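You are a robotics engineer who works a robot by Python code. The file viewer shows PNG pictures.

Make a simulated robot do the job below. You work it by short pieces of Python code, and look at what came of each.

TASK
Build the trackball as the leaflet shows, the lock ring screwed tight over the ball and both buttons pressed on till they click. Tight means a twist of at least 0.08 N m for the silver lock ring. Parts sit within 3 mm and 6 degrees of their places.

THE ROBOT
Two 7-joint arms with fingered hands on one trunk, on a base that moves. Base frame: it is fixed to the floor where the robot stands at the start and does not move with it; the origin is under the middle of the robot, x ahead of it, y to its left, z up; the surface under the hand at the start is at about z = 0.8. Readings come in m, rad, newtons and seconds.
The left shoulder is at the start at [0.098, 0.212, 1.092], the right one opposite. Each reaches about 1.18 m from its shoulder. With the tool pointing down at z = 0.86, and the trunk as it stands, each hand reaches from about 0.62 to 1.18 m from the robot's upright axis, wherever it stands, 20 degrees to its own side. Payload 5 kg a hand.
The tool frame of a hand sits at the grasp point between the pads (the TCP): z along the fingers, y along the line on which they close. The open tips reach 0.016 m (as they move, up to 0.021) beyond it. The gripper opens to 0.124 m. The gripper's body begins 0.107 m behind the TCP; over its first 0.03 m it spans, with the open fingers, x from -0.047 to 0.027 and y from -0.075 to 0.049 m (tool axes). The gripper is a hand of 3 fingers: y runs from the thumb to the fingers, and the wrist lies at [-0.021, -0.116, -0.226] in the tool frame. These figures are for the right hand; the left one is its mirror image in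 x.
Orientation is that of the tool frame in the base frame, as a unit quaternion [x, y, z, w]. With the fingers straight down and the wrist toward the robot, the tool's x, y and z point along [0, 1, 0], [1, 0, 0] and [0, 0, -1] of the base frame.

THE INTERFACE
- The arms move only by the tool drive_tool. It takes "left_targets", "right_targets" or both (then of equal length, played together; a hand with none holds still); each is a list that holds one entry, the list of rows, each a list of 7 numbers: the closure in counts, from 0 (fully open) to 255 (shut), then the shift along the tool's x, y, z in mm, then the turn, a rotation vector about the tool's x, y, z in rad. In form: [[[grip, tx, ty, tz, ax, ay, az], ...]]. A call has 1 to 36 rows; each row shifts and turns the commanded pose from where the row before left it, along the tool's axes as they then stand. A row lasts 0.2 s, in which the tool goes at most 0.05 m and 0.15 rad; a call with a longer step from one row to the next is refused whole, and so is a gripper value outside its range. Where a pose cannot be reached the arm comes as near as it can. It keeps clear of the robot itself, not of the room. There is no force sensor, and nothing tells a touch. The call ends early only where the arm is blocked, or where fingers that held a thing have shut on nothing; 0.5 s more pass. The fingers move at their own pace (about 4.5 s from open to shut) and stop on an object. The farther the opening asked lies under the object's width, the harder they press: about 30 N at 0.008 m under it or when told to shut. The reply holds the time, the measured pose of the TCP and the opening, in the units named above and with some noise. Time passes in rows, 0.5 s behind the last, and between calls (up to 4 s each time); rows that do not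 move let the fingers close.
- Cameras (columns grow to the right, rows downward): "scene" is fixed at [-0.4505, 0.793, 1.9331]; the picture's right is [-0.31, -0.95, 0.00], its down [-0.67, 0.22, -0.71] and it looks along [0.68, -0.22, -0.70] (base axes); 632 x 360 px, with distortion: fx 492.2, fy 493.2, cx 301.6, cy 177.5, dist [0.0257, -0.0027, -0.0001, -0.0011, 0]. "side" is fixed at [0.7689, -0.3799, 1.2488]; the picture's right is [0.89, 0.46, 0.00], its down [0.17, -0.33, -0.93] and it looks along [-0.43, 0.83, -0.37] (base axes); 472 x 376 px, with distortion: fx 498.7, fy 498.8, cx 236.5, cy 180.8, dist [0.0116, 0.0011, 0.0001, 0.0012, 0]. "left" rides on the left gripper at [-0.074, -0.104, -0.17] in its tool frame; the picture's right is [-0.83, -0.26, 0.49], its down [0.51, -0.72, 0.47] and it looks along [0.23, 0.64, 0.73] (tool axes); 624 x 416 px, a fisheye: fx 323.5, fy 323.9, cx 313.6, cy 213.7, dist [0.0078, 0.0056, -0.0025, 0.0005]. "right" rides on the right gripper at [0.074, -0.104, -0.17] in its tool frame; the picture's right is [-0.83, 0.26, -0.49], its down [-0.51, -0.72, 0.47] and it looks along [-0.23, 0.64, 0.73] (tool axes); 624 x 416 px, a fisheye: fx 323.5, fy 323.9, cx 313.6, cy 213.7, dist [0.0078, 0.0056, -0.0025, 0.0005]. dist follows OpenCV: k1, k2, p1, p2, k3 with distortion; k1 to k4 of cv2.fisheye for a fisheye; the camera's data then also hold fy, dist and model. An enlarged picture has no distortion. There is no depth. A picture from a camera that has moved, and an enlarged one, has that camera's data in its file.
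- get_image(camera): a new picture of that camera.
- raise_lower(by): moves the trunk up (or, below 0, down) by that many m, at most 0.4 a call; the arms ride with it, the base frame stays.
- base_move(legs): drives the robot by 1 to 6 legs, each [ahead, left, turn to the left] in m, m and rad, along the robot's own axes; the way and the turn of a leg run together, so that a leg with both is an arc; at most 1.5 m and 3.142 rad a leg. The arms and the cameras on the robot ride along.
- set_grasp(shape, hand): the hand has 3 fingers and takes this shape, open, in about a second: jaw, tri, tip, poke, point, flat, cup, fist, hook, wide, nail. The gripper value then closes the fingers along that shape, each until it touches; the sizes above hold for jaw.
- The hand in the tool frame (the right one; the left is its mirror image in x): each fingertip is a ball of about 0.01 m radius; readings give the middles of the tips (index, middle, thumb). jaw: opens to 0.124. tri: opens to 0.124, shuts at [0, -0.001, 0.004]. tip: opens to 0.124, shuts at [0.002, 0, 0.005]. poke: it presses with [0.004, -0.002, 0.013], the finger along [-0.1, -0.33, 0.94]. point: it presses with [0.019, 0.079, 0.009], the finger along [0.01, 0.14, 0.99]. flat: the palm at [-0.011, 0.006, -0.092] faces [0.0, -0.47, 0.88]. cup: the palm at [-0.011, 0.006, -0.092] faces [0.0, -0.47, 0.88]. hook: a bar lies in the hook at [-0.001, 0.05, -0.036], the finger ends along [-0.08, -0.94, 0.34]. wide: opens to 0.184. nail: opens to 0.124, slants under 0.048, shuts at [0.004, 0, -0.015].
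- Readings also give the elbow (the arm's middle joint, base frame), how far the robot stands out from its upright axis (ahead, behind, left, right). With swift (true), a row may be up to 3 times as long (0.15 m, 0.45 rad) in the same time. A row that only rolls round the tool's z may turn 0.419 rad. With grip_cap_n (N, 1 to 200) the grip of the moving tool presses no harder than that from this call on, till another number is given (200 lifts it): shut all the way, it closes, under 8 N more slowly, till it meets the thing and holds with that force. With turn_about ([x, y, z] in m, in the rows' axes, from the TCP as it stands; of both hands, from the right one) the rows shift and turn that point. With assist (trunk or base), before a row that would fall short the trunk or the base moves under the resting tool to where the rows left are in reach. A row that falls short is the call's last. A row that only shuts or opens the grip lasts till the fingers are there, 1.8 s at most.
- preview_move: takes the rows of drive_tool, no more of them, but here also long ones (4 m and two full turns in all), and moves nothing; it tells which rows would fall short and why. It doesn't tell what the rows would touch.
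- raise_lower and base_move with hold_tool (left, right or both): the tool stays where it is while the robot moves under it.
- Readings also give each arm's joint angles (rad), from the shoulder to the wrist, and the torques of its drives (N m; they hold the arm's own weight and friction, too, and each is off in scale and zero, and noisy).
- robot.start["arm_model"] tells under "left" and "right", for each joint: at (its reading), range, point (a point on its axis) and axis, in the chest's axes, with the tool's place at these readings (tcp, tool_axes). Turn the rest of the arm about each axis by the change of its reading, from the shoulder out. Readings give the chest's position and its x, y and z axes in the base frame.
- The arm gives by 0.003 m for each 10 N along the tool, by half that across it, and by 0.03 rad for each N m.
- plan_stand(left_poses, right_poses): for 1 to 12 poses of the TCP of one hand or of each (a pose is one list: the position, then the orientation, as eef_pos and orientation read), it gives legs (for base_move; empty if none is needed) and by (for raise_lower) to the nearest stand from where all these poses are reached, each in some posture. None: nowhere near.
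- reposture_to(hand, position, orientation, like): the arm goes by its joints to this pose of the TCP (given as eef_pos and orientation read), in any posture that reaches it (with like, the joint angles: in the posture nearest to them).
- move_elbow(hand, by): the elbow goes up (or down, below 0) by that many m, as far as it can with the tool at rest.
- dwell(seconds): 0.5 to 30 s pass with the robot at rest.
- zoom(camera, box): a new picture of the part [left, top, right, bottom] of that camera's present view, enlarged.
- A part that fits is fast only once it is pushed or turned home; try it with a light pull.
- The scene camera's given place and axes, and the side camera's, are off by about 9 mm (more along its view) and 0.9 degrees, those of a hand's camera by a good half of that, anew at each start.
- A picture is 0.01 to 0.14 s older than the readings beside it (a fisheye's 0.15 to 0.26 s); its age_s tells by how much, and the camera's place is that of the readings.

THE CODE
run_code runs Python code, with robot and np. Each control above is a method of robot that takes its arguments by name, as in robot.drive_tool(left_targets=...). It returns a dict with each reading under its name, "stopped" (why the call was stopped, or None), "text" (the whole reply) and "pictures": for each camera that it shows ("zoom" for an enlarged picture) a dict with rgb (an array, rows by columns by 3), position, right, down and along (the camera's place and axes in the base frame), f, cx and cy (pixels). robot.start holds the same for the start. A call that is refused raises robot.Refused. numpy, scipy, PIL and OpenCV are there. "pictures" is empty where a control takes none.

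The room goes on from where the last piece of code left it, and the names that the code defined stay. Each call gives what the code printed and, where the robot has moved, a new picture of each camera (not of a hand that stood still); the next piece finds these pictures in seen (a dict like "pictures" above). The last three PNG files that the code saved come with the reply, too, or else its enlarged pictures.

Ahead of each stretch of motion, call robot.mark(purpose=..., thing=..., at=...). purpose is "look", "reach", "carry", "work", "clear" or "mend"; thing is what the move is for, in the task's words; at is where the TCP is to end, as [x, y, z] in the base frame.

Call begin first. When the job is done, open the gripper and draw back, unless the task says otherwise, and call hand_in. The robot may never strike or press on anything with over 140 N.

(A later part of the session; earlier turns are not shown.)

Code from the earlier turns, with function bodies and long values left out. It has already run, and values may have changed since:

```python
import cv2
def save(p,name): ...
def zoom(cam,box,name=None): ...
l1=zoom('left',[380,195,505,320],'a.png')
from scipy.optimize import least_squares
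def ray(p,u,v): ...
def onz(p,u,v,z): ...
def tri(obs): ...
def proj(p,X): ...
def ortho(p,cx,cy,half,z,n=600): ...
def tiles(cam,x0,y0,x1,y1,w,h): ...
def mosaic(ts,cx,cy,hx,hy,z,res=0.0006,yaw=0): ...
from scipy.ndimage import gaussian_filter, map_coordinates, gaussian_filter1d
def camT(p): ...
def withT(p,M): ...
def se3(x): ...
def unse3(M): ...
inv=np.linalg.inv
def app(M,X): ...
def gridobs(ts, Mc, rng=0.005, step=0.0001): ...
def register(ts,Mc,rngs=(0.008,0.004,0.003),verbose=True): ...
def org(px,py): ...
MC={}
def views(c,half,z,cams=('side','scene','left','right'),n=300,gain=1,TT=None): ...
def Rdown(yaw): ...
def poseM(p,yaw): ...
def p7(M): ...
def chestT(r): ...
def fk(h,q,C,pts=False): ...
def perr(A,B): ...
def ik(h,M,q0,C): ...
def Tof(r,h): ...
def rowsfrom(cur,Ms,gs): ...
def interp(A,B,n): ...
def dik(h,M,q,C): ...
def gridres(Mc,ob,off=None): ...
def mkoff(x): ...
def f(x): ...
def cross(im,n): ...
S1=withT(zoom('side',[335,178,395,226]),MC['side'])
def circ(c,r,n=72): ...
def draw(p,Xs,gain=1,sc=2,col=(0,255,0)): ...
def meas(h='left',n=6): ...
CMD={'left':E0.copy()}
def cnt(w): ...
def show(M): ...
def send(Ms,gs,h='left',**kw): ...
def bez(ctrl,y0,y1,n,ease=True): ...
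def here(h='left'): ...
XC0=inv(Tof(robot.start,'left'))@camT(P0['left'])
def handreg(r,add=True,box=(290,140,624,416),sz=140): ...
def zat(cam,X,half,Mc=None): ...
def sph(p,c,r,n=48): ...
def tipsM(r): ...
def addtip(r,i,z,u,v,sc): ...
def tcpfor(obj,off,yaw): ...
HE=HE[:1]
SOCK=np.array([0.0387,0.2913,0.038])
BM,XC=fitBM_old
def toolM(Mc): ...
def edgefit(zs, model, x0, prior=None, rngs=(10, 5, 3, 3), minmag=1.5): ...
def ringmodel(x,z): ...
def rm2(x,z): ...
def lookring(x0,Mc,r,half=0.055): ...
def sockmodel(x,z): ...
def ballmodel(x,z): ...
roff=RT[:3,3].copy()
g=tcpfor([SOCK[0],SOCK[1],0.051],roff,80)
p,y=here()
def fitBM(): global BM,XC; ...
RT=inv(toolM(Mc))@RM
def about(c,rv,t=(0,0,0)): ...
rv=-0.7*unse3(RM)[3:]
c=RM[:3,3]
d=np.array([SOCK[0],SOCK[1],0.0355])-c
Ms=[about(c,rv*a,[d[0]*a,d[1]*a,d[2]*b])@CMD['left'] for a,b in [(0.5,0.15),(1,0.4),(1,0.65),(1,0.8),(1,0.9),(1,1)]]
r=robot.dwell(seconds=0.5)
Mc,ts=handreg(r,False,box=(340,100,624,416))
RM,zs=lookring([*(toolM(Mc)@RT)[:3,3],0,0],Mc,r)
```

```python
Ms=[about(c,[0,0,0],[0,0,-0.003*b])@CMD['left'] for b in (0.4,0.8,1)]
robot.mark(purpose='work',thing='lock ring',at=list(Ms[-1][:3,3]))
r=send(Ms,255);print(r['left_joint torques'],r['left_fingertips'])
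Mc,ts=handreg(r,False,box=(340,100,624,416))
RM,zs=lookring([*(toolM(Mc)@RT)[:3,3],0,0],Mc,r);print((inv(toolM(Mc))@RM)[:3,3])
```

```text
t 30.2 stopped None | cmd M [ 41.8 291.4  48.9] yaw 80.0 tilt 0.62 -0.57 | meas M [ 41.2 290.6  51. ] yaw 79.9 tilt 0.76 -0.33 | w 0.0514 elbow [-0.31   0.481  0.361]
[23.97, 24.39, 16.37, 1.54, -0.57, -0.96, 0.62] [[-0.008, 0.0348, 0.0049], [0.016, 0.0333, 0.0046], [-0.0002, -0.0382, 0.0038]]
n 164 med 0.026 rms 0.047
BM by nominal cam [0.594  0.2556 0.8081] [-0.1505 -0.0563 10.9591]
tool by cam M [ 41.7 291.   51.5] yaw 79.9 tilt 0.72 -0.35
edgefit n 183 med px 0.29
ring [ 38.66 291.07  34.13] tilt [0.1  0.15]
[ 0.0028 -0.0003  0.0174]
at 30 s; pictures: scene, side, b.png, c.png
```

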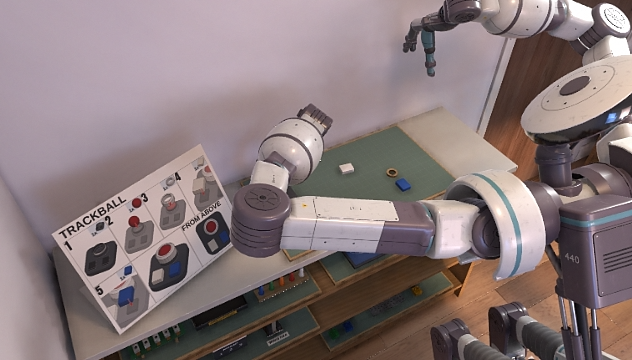

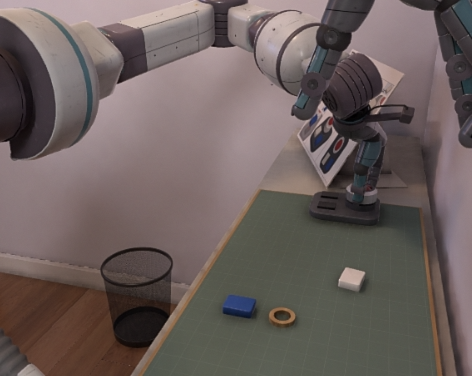

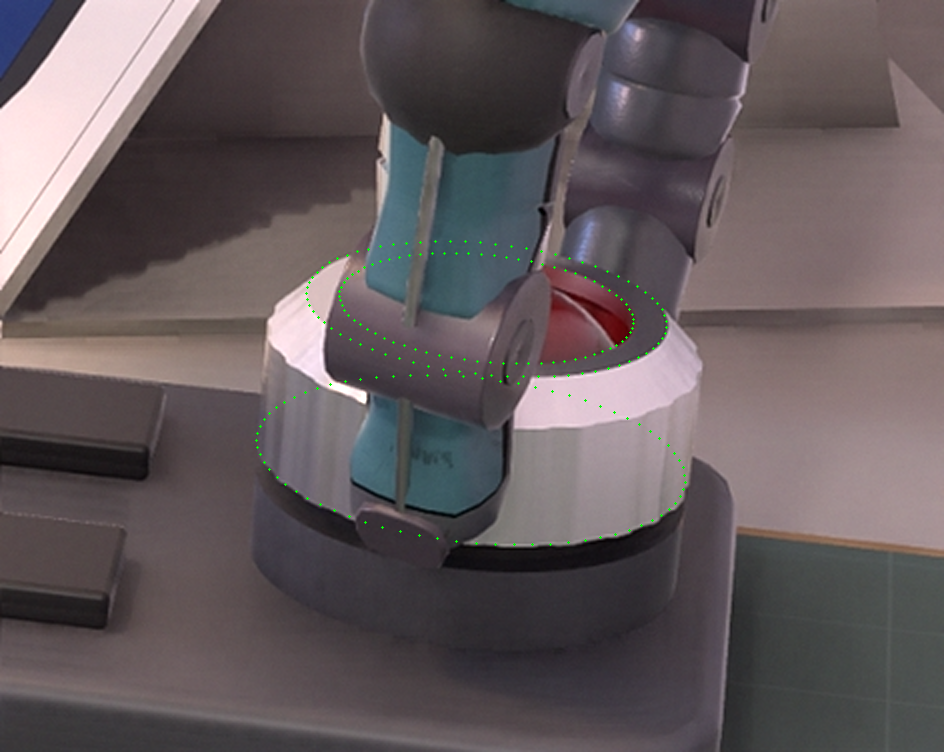

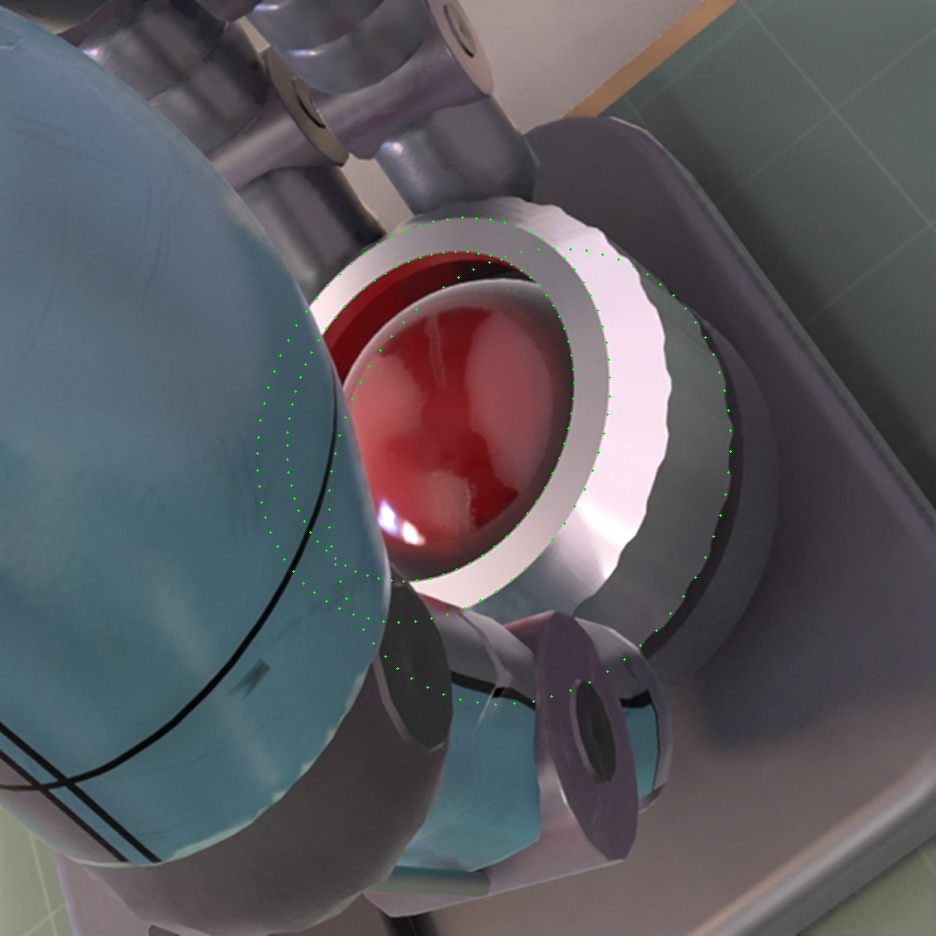

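```python
def prof(n):
    w=np.ones(n);w[0]=w[-1]=0.45;w[1]=w[-2]=0.85;return np.cumsum(w)/w.sum()
def stroke(deg,dz,c=None,step=8.3):
    c=(inv(BM)@CMD['left']@RT)[:3,3] if c is None else c
    n=max(4,int(np.ceil(abs(deg)/step+1.4)))
    return [about(c,[0,0,np.radians(deg)*a],[0,0,dz*a])@CMD['left'] for a in prof(n)]
def rect(c,hu,hv,n=14,e=0.8):
    t=np.linspace(-e,e,n);o=np.ones(n);z=0*t
    P=np.vstack([np.stack([hu*t,hv*o,z],1),np.stack([hu*t,-hv*o,z],1),np.stack([hu*o,hv*t,z],1),np.stack([-hu*o,hv*t,z],1)])+c
    return P,np.vstack([np.tile([1.,0,0],(2*n,1)),np.tile([0,1.,0],(2*n,1))])
PR=np.array([-0.0254,0.2642,0.0238]);PL=np.array([-0.0254,0.3182,0.0238])
def lookh(H=np.eye(4)):
    z=withT(zoom('side',[300,170,390,242]),MC['side']);save(draw(z,[app(H,rect(q,0.0173,0.0123,e=1)[0]) for q in (PR,PL)]+[app(H,circ([*SOCK[:2],0.018],0.03)),app(H,circ([*SOCK[:2],0.030],0.03))],2,2),'a.png');return z
h0=lookh()
Ms=stroke(-150,-0.0012)
robot.mark(purpose='work',thing='lock ring',at=list(Ms[-1][:3,3]))
r=send(Ms,255);r=robot.dwell(seconds=0.5);print(show(Tof(r,'left')),r['left_joint torques'],r['left_fingertips'])
Mc,ts=handreg(r,False,box=(340,20,624,300))
RM,zs=lookring([*(toolM(Mc)@RT)[:3,3],0,0],Mc,r);print((inv(toolM(Mc))@RM)[:3,3]);h1=lookh()
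```

```text
t 34.6 stopped None | cmd M [ 36.3 289.9  47.7] yaw -70.0 tilt -0.25 0.80 | meas M [ 35.3 289.5  51.5] yaw -69.9 tilt -0.63 0.74 | w 0.0513 elbow [-0.409  0.517  0.211]
M [ 35.3 289.5  51.5] yaw -69.9 tilt -0.63 0.74 [16.41, 33.15, 14.78, 5.99, 1.47, 0.06, 0.64] [[-0.008, 0.0348, 0.0049], [0.016, 0.0333, 0.0046], [-0.0002, -0.0382, 0.0038]]
n 421 med 0.024 rms 0.075
BM by nominal cam [0.5958 0.2586 0.8073] [ 0.0554  0.0732 11.0248]
tool by cam M [ 36.1 289.   50. ] yaw -70.1 tilt -0.55 0.87
edgefit n 204 med px 0.26
ring [ 38.92 291.    33.21] tilt [-0.01 -0.1 ]
[ 0.003  -0.0007  0.0168]
at 35 s; pictures: scene, left, side, b.png, c.png, a.png
```

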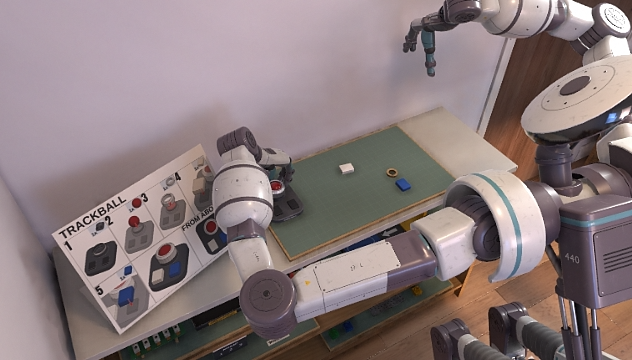

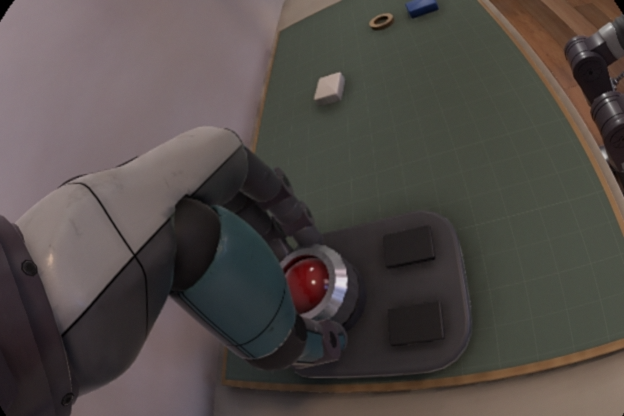

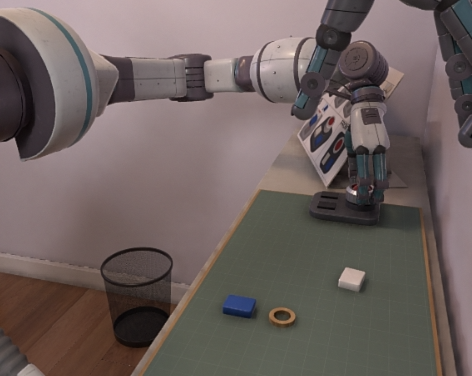

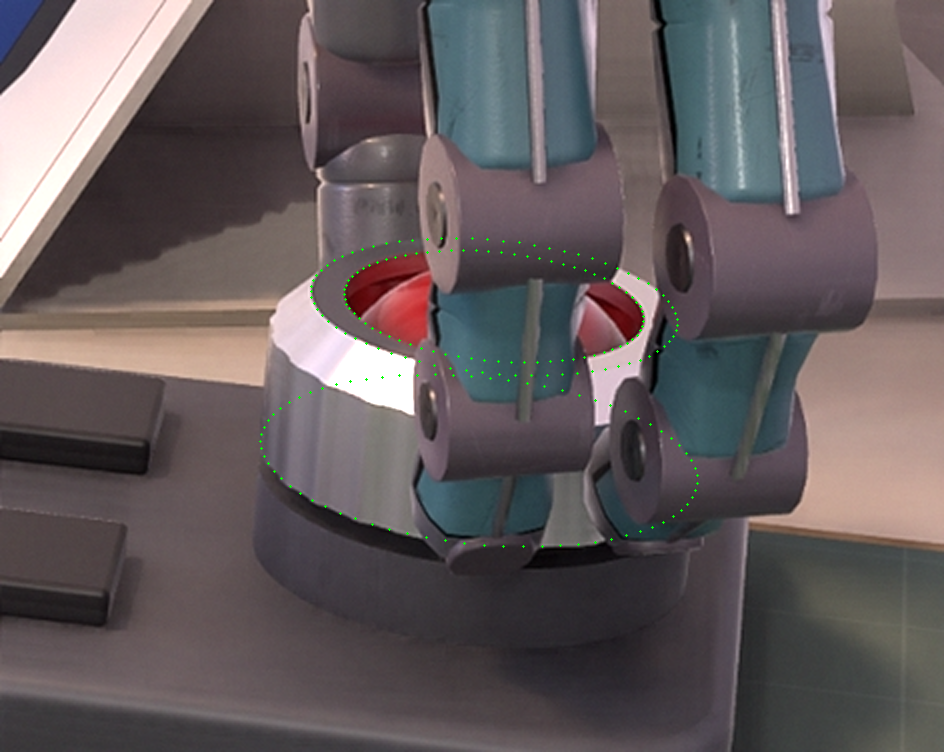

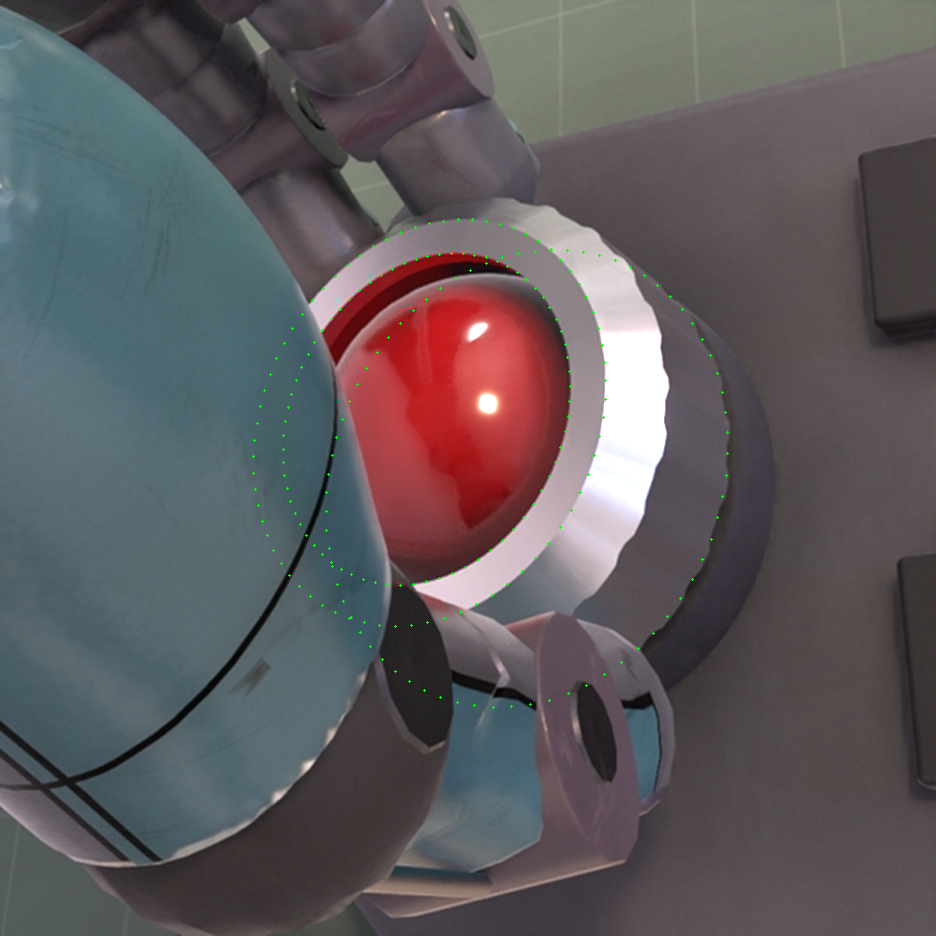

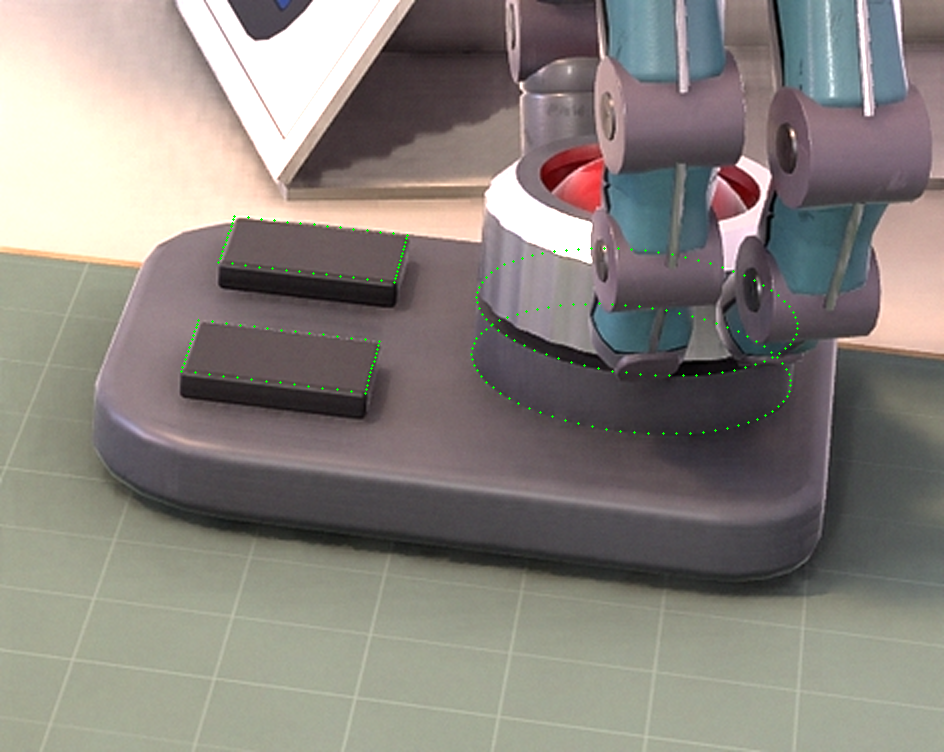

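```python
roff=np.array([0.0026,-0.0003,0.0173]);RT=np.eye(4);RT[:3,3]=roff
def regrip(zr,yaw=80,cap=10):
    p,y=here();tgt=poseM(tcpfor([SOCK[0]+0.0002,SOCK[1]+0.0002,zr-0.001],roff,yaw),yaw)
    robot.mark(purpose='reach',thing='lock ring',at=list(tgt[:3,3]))
    n=int(np.ceil(abs(yaw-y)/8.3+1.4));A=CMD['left'];Ms=[]
    Bk=about(SOCK,[0,0,np.radians(y-yaw)])@tgt;dx=unse3(inv(A)@Bk)
    for a in prof(n): Ms.append(about(SOCK,[0,0,np.radians(yaw-y)*a])@A@se3(dx*a))
    return send([A]+Ms+[Ms[-1]],[cnt(0.068)]*(n+1)+[255],grip_cap_n=cap)
def check(r):
    global Mc,RM,zs
    y=here()[1];print(r['left_joint torques'],r['left_fingertips'])
    Mc,ts=handreg(r,False,box=(340,20,624,300) if y<-30 else (340,100,624,416))
    RM,zs=lookring([*SOCK[:2],RM[2,3]-0.0003,0,0],Mc,r);print('in tool',(inv(toolM(Mc))@RM)[:3,3]);lookh()
r=regrip(0.0332);check(r)
if r['stopped'] is None and 0.048<r['left_width']<0.056 and np.linalg.norm(RM[:2,3]-SOCK[:2])<0.001:
    Ms=stroke(-150,-0.0015)
    robot.mark(purpose='work',thing='lock ring',at=list(Ms[-1][:3,3]))
    r=send(Ms,255);check(r)
```

```text
t 42.2 stopped None | cmd M [ 41.5 291.3  49.5] yaw 80.0 tilt 0.00 -0.00 | meas M [ 41.6 291.1  49.8] yaw 79.9 tilt -0.27 0.18 | w 0.0505 elbow [-0.314  0.485  0.357]
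[25.25, 25.21, 15.89, 1.39, -0.73, -1.15, 0.57] [[-0.0086, 0.0341, 0.0046], [0.016, 0.0333, 0.0046], [-0.0002, -0.0382, 0.0038]]
n 152 med 0.024 rms 0.045
BM by nominal cam [0.5954 0.256  0.8067] [-0.1137 -0.1504 10.9579]
tool by cam M [ 41.5 290.8  49.9] yaw 79.8 tilt -0.31 0.18
edgefit n 187 med px 0.33
ring [ 38.71 291.11  33.22] tilt [ 0.23 -0.03]
in tool [ 0.0029 -0.0002  0.0167]
t 46.8 stopped None | cmd M [ 36.6 290.3  48. ] yaw -70.0 tilt 0.00 -0.00 | meas M [ 36.6 290.4  48.9] yaw -70.2 tilt -0.24 -0.10 | w 0.0519 elbow [-0.406  0.514  0.208]
[17.92, 35.08, 17.28, 4.5, 0.73, 0.06, 0.5] [[-0.0084, 0.0354, 0.0051], [0.0151, 0.0356, 0.0054], [0.0004, -0.0368, 0.0033]]
n 432 med 0.024 rms 0.039
BM by nominal cam [0.593  0.2579 0.8057] [ 0.1237 -0.0331 10.6375]
tool by cam M [ 36.4 289.5  48.7] yaw -69.9 tilt -0.09 -0.20
edgefit n 203 med px 0.28
ring [ 38.92 290.59  32.37] tilt [-0.09  0.02]
in tool [ 0.0028 -0.0002  0.0163]
at 47 s; pictures: scene, side, b.png, c.png, a.png
```

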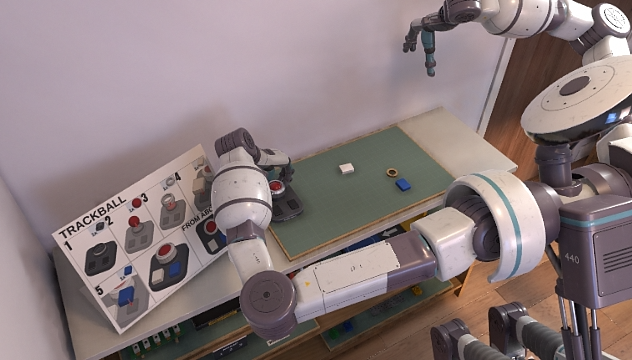

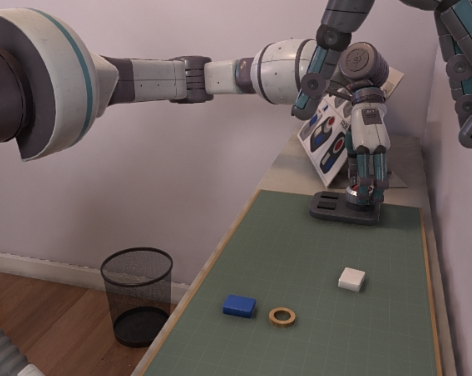

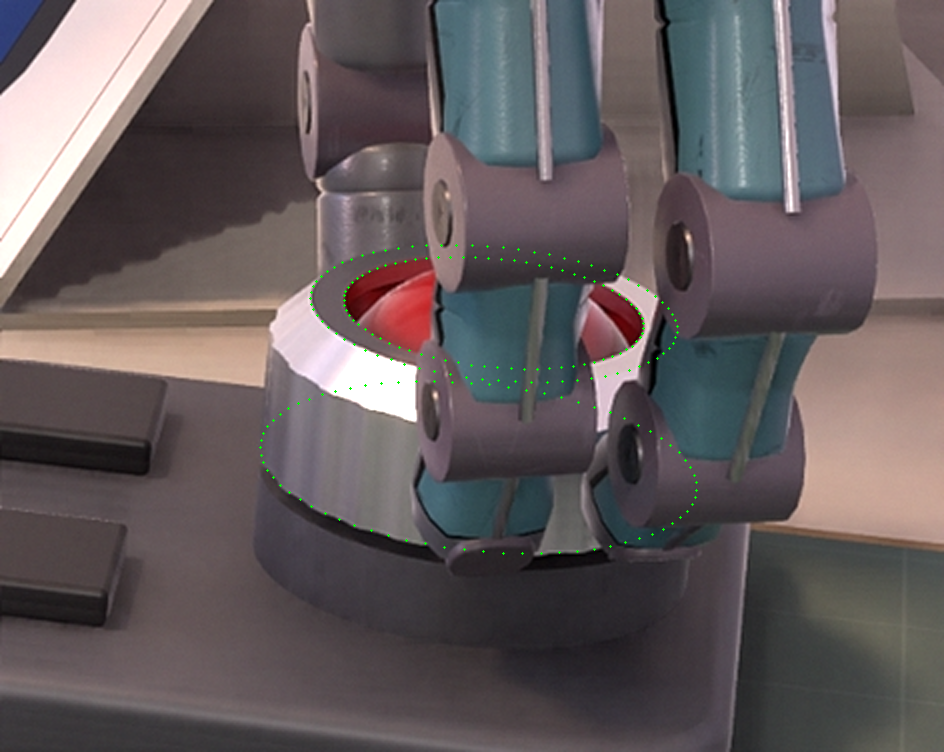

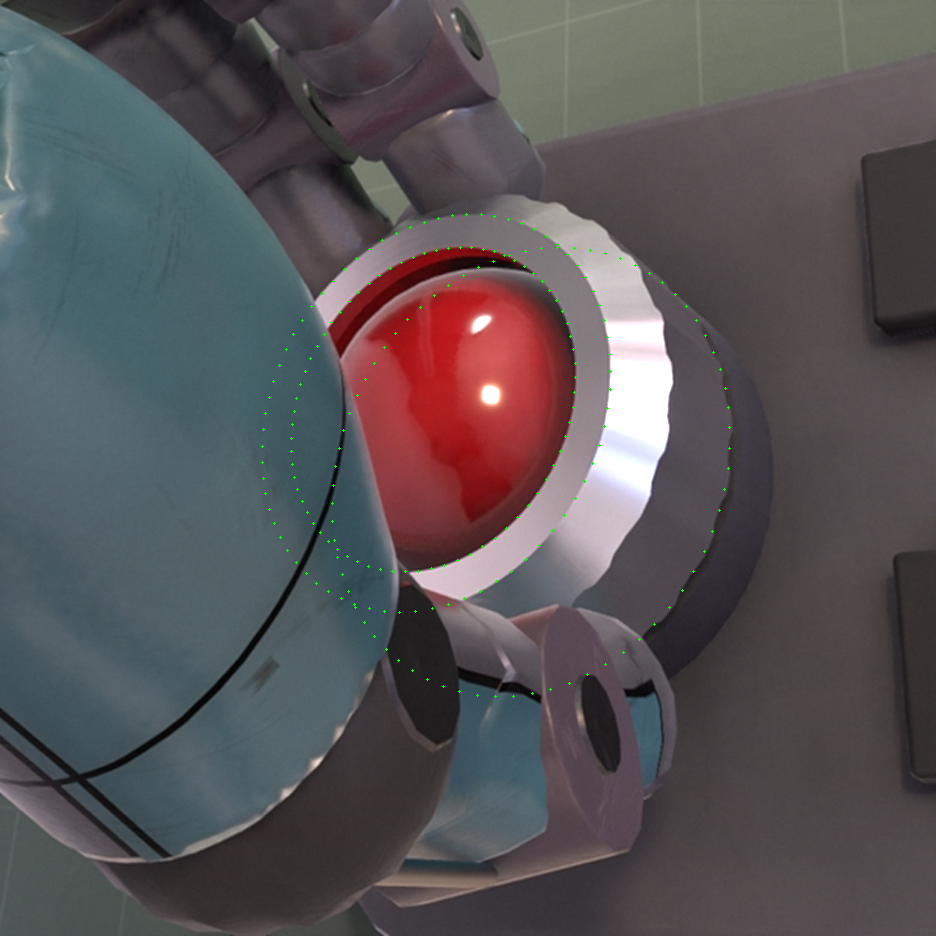

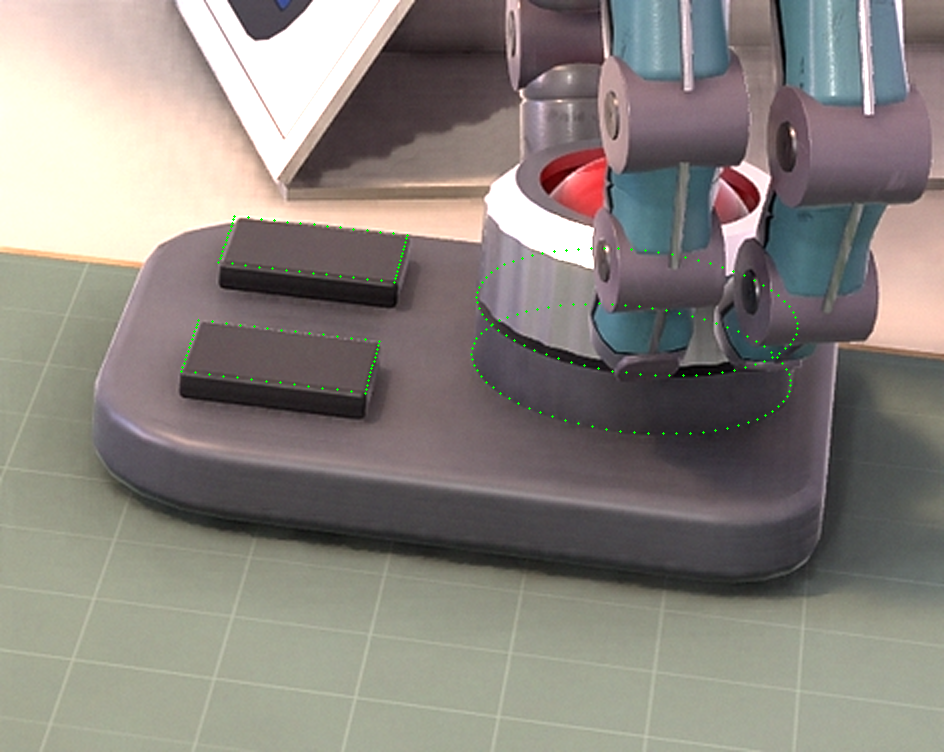

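```python
def hT(x): 
    A=se3([0,0,0,0,0,x[2]]);A[:3,3]=S0-A[:3,:3]@S0+[x[0],x[1],0];return A
S0=np.array([0.0387,0.2913,0.0])
def hpatch(z,x):
    a,b=np.meshgrid(np.arange(-0.047,-0.004,0.0003),np.arange(0.236,0.325,0.0005),indexing='ij')
    X=np.stack([a,b,0*a+0.022],-1).reshape(-1,3);uv=proj(z,app(hT(x),X))
    im=gaussian_filter(np.minimum(np.asarray(z['rgb']).astype(float).mean(2),90),1.5)
    v=map_coordinates(im,[uv[:,1],uv[:,0]],order=1);return (v-v.mean())/v.std()
href=hpatch(h0,[0,0,0])
def hfit(z,x0=(0,0,0)):
    best=min([np.array(x0)+[0,0,np.radians(a)] for a in np.arange(-30,4,1.0)],key=lambda x:np.abs(hpatch(z,x)-href).mean())
    s=least_squares(lambda x:hpatch(z,x*[1e-3,1e-3,1e-2])-href,best/[1e-3,1e-3,1e-2]+1e-3,loss='soft_l1',f_scale=0.2,diff_step=None)
    x=s.x*[1e-3,1e-3,1e-2];print('housing shift',(x[:2]*1000).round(2),'turn',np.degrees(x[2]).round(2),'res',np.abs(s.fun).mean().round(2));return x
HX=hfit(lookh())
SOCK[:2]=[0.0387,0.2910]
def turn(deg,dz):
    global r,HX
    Ms=stroke(deg,dz);robot.mark(purpose='work',thing='lock ring',at=list(Ms[-1][:3,3]))
    r=send(Ms,255);print(r['left_joint torques']);HX=hfit(lookh(),HX);return abs(np.degrees(HX[2]))<1.5 and r['stopped'] is None
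r=regrip(0.0324,88);check(r)
if r['stopped'] is None and 0.048<r['left_width']<0.056:
    if turn(-72,-0.001): turn(-86,-0.0005)
    check(r)
```

```text
housing shift [ 0.   -0.32] turn -0.25 res 0.08
t 54.0 stopped None | cmd M [ 41.5 291.4  48.7] yaw 88.0 tilt 0.00 -0.00 | meas M [ 40.  290.7  49.3] yaw 88.1 tilt 0.20 0.25 | w 0.0503 elbow [-0.297  0.475  0.373]
[25.81, 22.94, 16.43, 1.64, -0.5, -1.16, 0.59] [[-0.0095, 0.0344, 0.0052], [0.0163, 0.0347, 0.0058], [-0.0001, -0.0387, 0.0046]]
n 141 med 0.027 rms 0.045
BM by nominal cam [0.5954 0.2559 0.8076] [-0.1643 -0.0725 11.0772]
tool by cam M [ 41.7 290.7  48.3] yaw 88.0 tilt 0.19 0.22
edgefit n 199 med px 0.36
ring [ 38.88 290.62  32.5 ] tilt [ 0.12 -0.14]
in tool [ 0.0028 -0.0003  0.0158]
t 56.6 stopped None | cmd M [ 39.9 288.8  47.7] yaw 16.0 tilt 0.00 -0.00 | meas M [ 38.9 288.8  48.3] yaw 15.9 tilt -0.41 -0.06 | w 0.0503 elbow [-0.441  0.511  0.167]
[14.49, 28.54, 15.37, 4.92, -0.23, -0.28, 0.45]
housing shift [ 0.06 -0.3 ] turn -0.17 res 0.06
t 59.4 stopped None | cmd M [ 36.6 290.   47.2] yaw -70.0 tilt 0.00 -0.00 | meas M [ 37.  290.6  47.7] yaw -69.8 tilt -0.13 -0.22 | w 0.0511 elbow [-0.41   0.514  0.204]
[19.09, 35.47, 17.98, 5.26, 1.23, -0.14, 0.72]
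housing shift [-0.02 -0.25] turn -0.27 res 0.08
[19.09, 35.47, 17.98, 5.26, 1.23, -0.14, 0.72] [[-0.0095, 0.0344, 0.0052], [0.0153, 0.0341, 0.0054], [0.0, -0.0374, 0.0028]]
n 428 med 0.024 rms 0.039
BM by nominal cam [0.595  0.2591 0.8067] [ 0.0393  0.1467 11.0523]
tool by cam M [ 36.3 289.1  47. ] yaw -69.9 tilt -0.16 -0.11
edgefit n 202 med px 0.25
ring [ 38.86 290.74  31.49] tilt [-0.13 -0.05]
in tool [ 0.0029 -0.0007  0.0155]
at 59 s; pictures: scene, side, b.png, c.png, a.png
```

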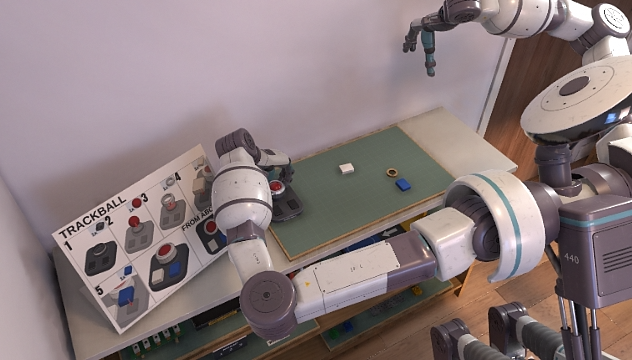

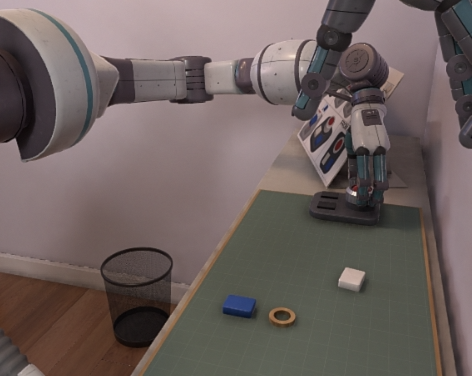

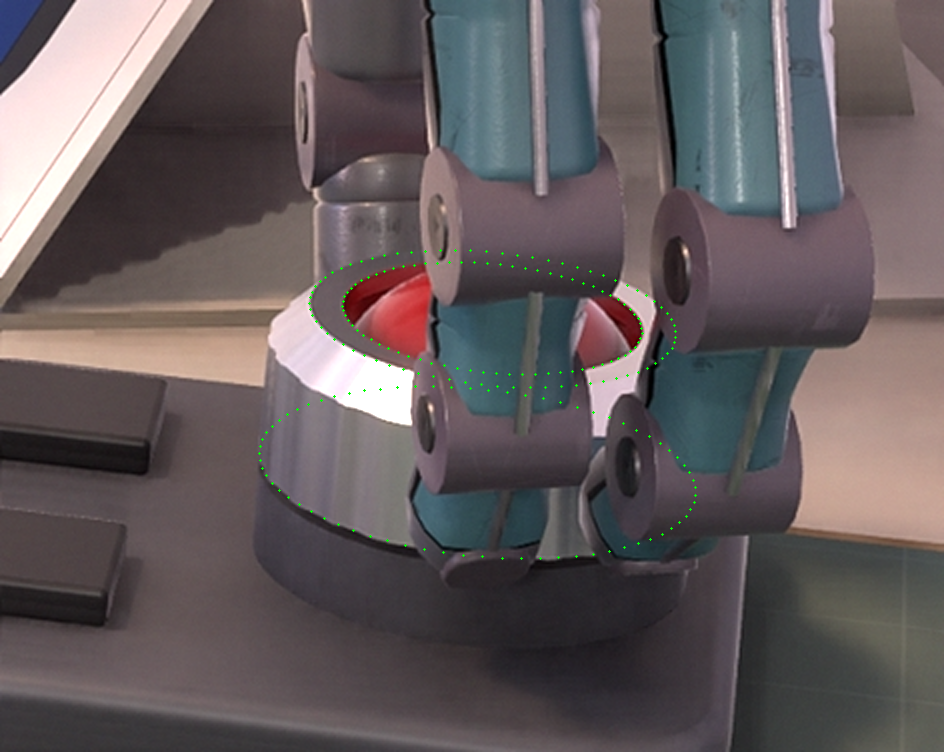

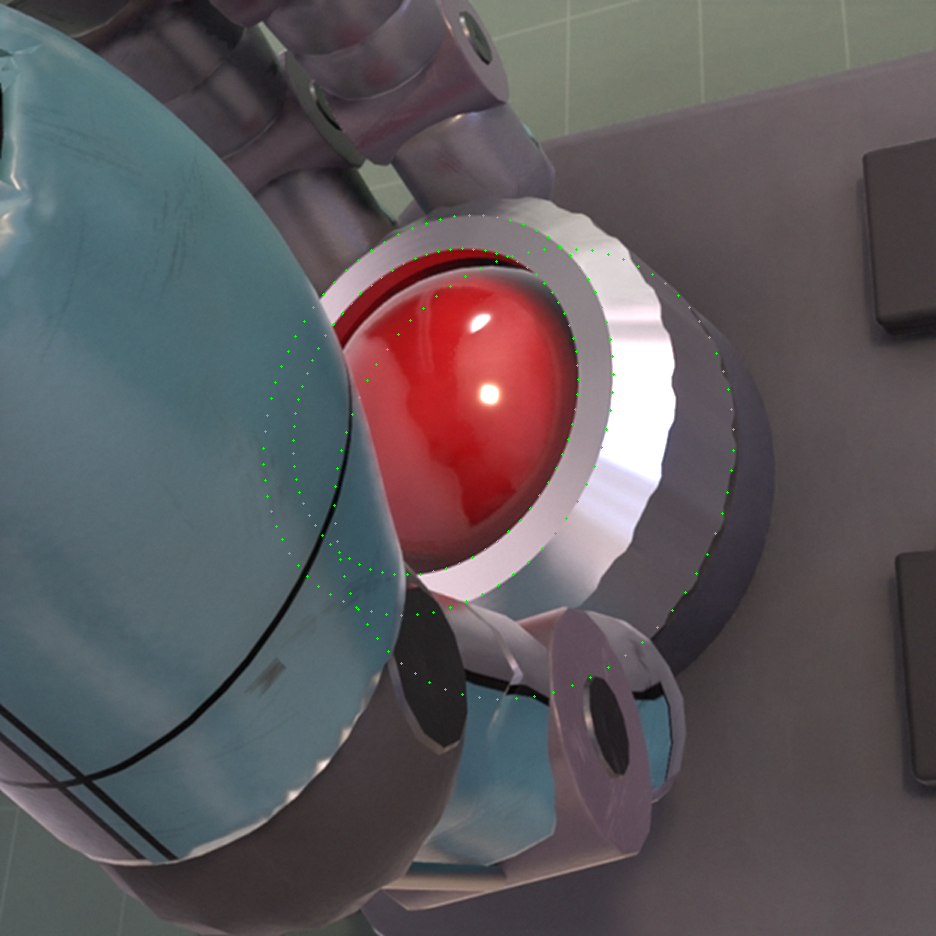

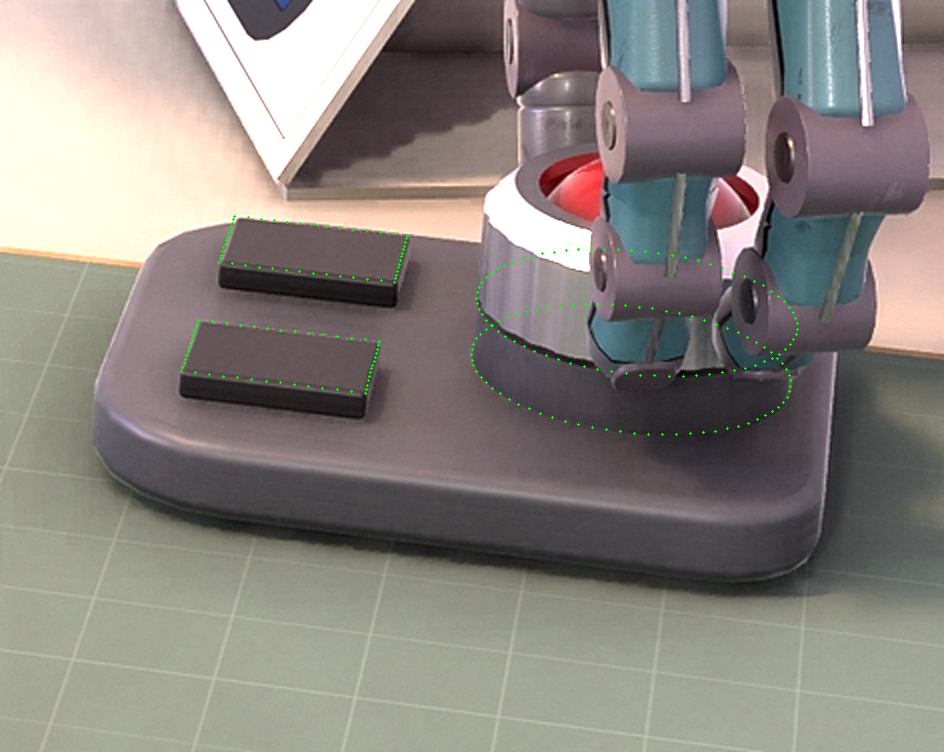

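```python
r=regrip(0.032,88);check(r)
if r['stopped'] is None and 0.048<r['left_width']<0.056:
    if turn(-90,-0.001): turn(-68,-0.0005)
    check(r)
```

```text
t 66.8 stopped None | cmd M [ 41.5 291.4  48.3] yaw 88.0 tilt 0.00 -0.00 | meas M [ 40.5 291.3  49. ] yaw 88.0 tilt -0.11 -0.01 | w 0.0505 elbow [-0.298  0.473  0.375]
[26.62, 23.97, 16.4, 0.68, -0.75, -1.17, 0.62] [[-0.0101, 0.0351, 0.0049], [0.0156, 0.0341, 0.0049], [-0.0003, -0.0384, 0.0042]]
n 146 med 0.025 rms 0.048
BM by nominal cam [0.5963 0.2557 0.8076] [-0.155  -0.0406 10.9695]
tool by cam M [ 40.9 291.   49.1] yaw 87.9 tilt -0.14 -0.10
edgefit n 198 med px 0.37
ring [ 38.82 290.83  31.56] tilt [ 0.1  -0.15]
in tool [ 0.0021 -0.0002  0.0175]
t 69.9 stopped None | cmd M [ 39.1 288.6  47.3] yaw -2.0 tilt 0.00 -0.00 | meas M [ 38.1 288.2  49. ] yaw -2.1 tilt -0.29 0.38 | w 0.0499 elbow [-0.456  0.508  0.149]
[12.45, 29.14, 14.61, 5.31, 0.15, 0.31, 0.52]
housing shift [ 0.04 -0.09] turn -0.08 res 0.07
t 72.2 stopped None | cmd M [ 36.6 290.   46.8] yaw -70.0 tilt 0.00 -0.00 | meas M [ 36.2 289.9  49.3] yaw -70.3 tilt -0.21 0.25 | w 0.0495 elbow [-0.409  0.511  0.206]
[16.94, 33.08, 16.09, 5.15, 1.32, -0.64, 0.9]
housing shift [-0.05 -0.29] turn -0.3 res 0.08
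[16.94, 33.08, 16.09, 5.15, 1.32, -0.64, 0.9] [[-0.0081, 0.0351, 0.0058], [0.0159, 0.0348, 0.0048], [0.0002, -0.0385, 0.0038]]
n 447 med 0.026 rms 0.04
BM by nominal cam [0.5868 0.2583 0.8056] [0.2294 0.2923 9.3049]
tool by cam M [ 36.5 289.6  48.1] yaw -68.7 tilt -0.42 -0.03
edgefit n 202 med px 0.25
ring [ 38.9  290.66  30.6 ] tilt [-0.04  0.02]
in tool [ 0.0025 -0.0002  0.0175]
at 72 s; pictures: scene, side, b.png, c.png, a.png
```

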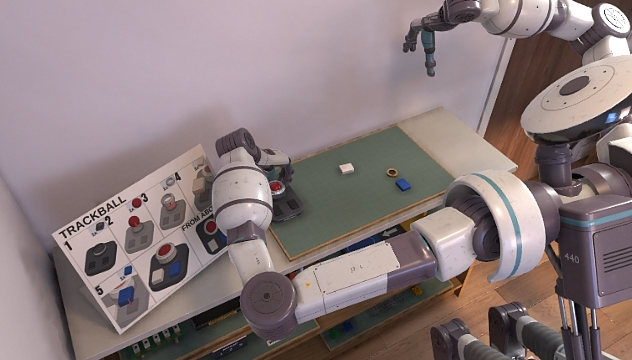

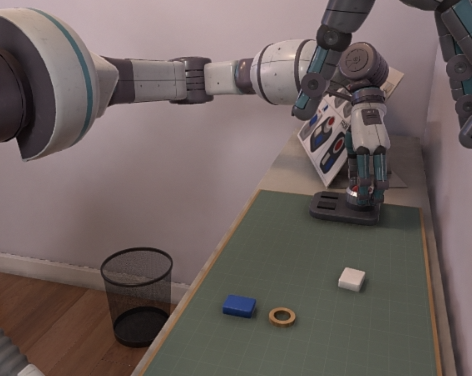

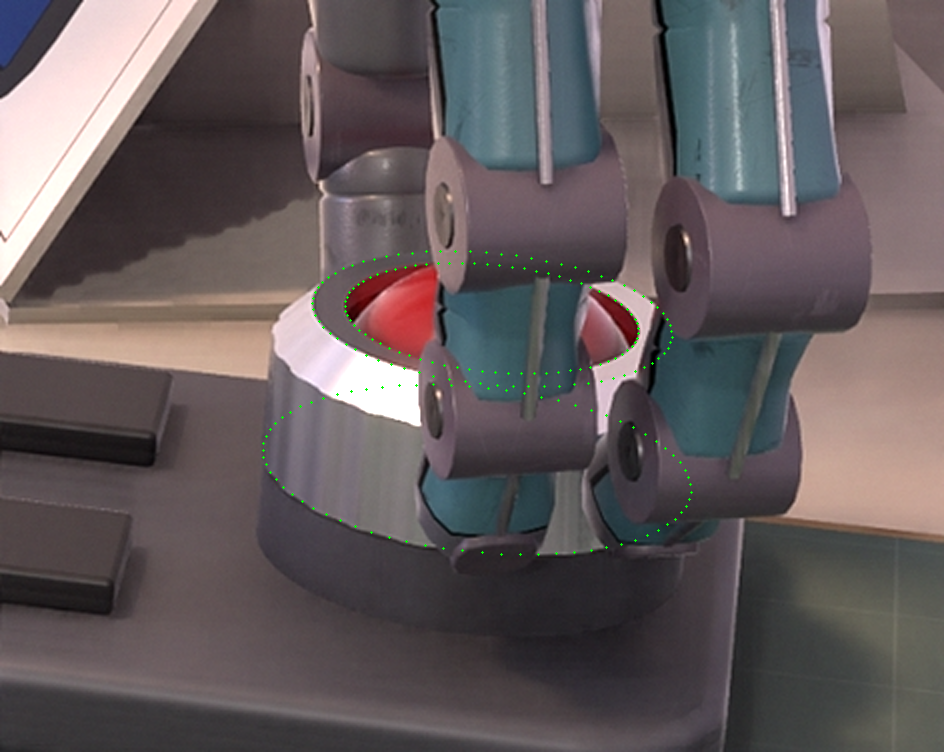

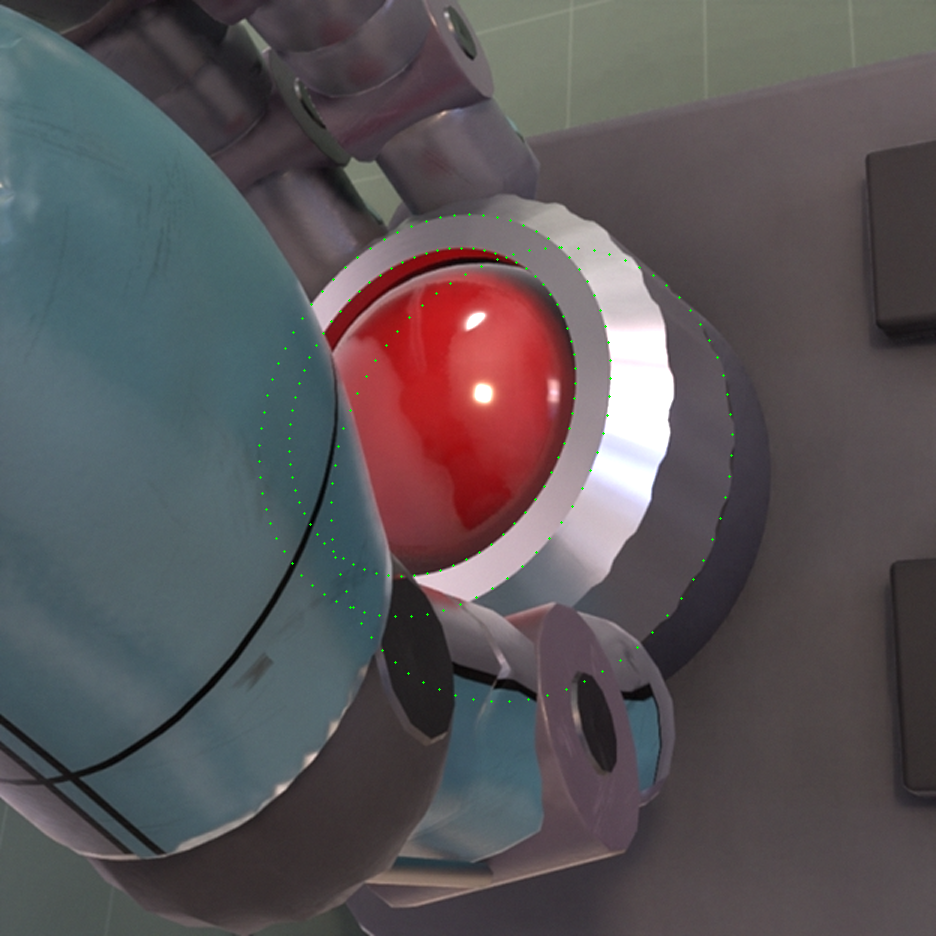

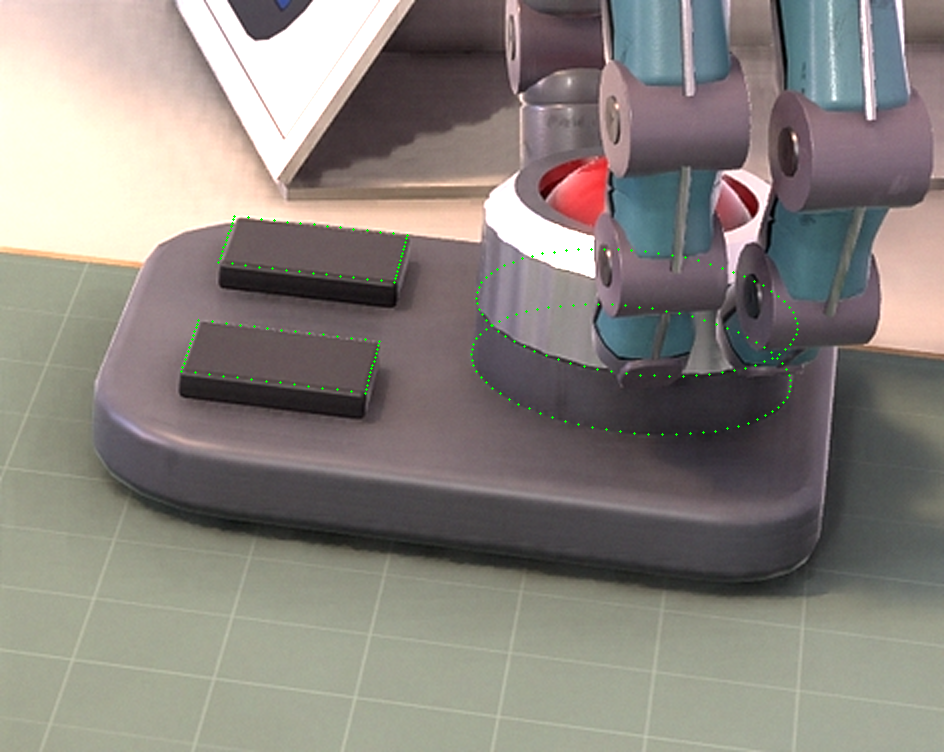

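```python
def knurl(z,RM,N=None):
    d=np.array(z['position'])-RM[:3,3];a0=np.arctan2(d[1],d[0]);th=a0+np.radians(np.arange(-12,75,0.5))
    t=np.linspace(-0.0015,0.0015,61)
    X=np.stack([(0.0297+t[None])*np.cos(th)[:,None],(0.0297+t[None])*np.sin(th)[:,None],0.0185-t[None]+0*th[:,None]],-1)+RM[:3,3]
    uv=proj(z,X.reshape(-1,3)).reshape(len(th),-1,2).astype(np.float32)
    pa=cv2.remap(np.asarray(z['rgb']).astype(np.float32).mean(2),uv[...,0],uv[...,1],cv2.INTER_CUBIC)
    k=np.abs(np.gradient(gaussian_filter(pa,(1,1.5)),axis=1)).argmax(1).astype(float);k=np.clip(k-np.median(k),-8,8);k-=gaussian_filter1d(k,20)
    if N is None:
        print({n:round(abs((k*np.exp(1j*n*th)).mean()),2) for n in range(18,37,2)});return
    c=(k*np.exp(1j*N*th)).mean();return np.degrees(np.angle(c))/N,abs(c)
knurl(zs[1],RM)
r=regrip(0.0312,80,18);check(r);knurl(zs[1],RM)
```

```text
{18: np.float64(0.88), 20: np.float64(0.33), 22: np.float64(1.44), 24: np.float64(1.83), 26: np.float64(0.91), 28: np.float64(0.13), 30: np.float64(0.34), 32: np.float64(0.51), 34: np.float64(0.53), 36: np.float64(0.19)}
t 79.2 stopped None | cmd M [ 41.5 291.   47.5] yaw 80.0 tilt 0.00 -0.00 | meas M [ 40.1 290.4  47.2] yaw 79.7 tilt 0.13 -0.09 | w 0.0495 elbow [-0.314  0.482  0.363]
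[25.34, 25.79, 16.54, 1.08, -0.76, -1.03, 0.56] [[-0.0085, 0.0341, 0.0057], [0.0163, 0.0349, 0.0054], [0.0002, -0.0385, 0.0038]]
n 159 med 0.023 rms 0.044
BM by nominal cam [0.5955 0.2555 0.8086] [-0.1435 -0.0633 11.0467]
tool by cam M [ 40.8 290.8  46.8] yaw 79.6 tilt 0.08 -0.08
edgefit n 186 med px 0.28
ring [ 38.87 290.81  30.49] tilt [ 0.33 -0.29]
in tool [ 0.0018 -0.0003  0.0164]
{18: np.float64(0.54), 20: np.float64(0.12), 22: np.float64(1.19), 24: np.float64(1.77), 26: np.float64(1.19), 28: np.float64(0.32), 30: np.float64(0.39), 32: np.float64(0.17), 34: np.float64(0.14), 36: np.float64(0.18)}
at 79 s; pictures: scene, left, side, b.png, c.png, a.png
```

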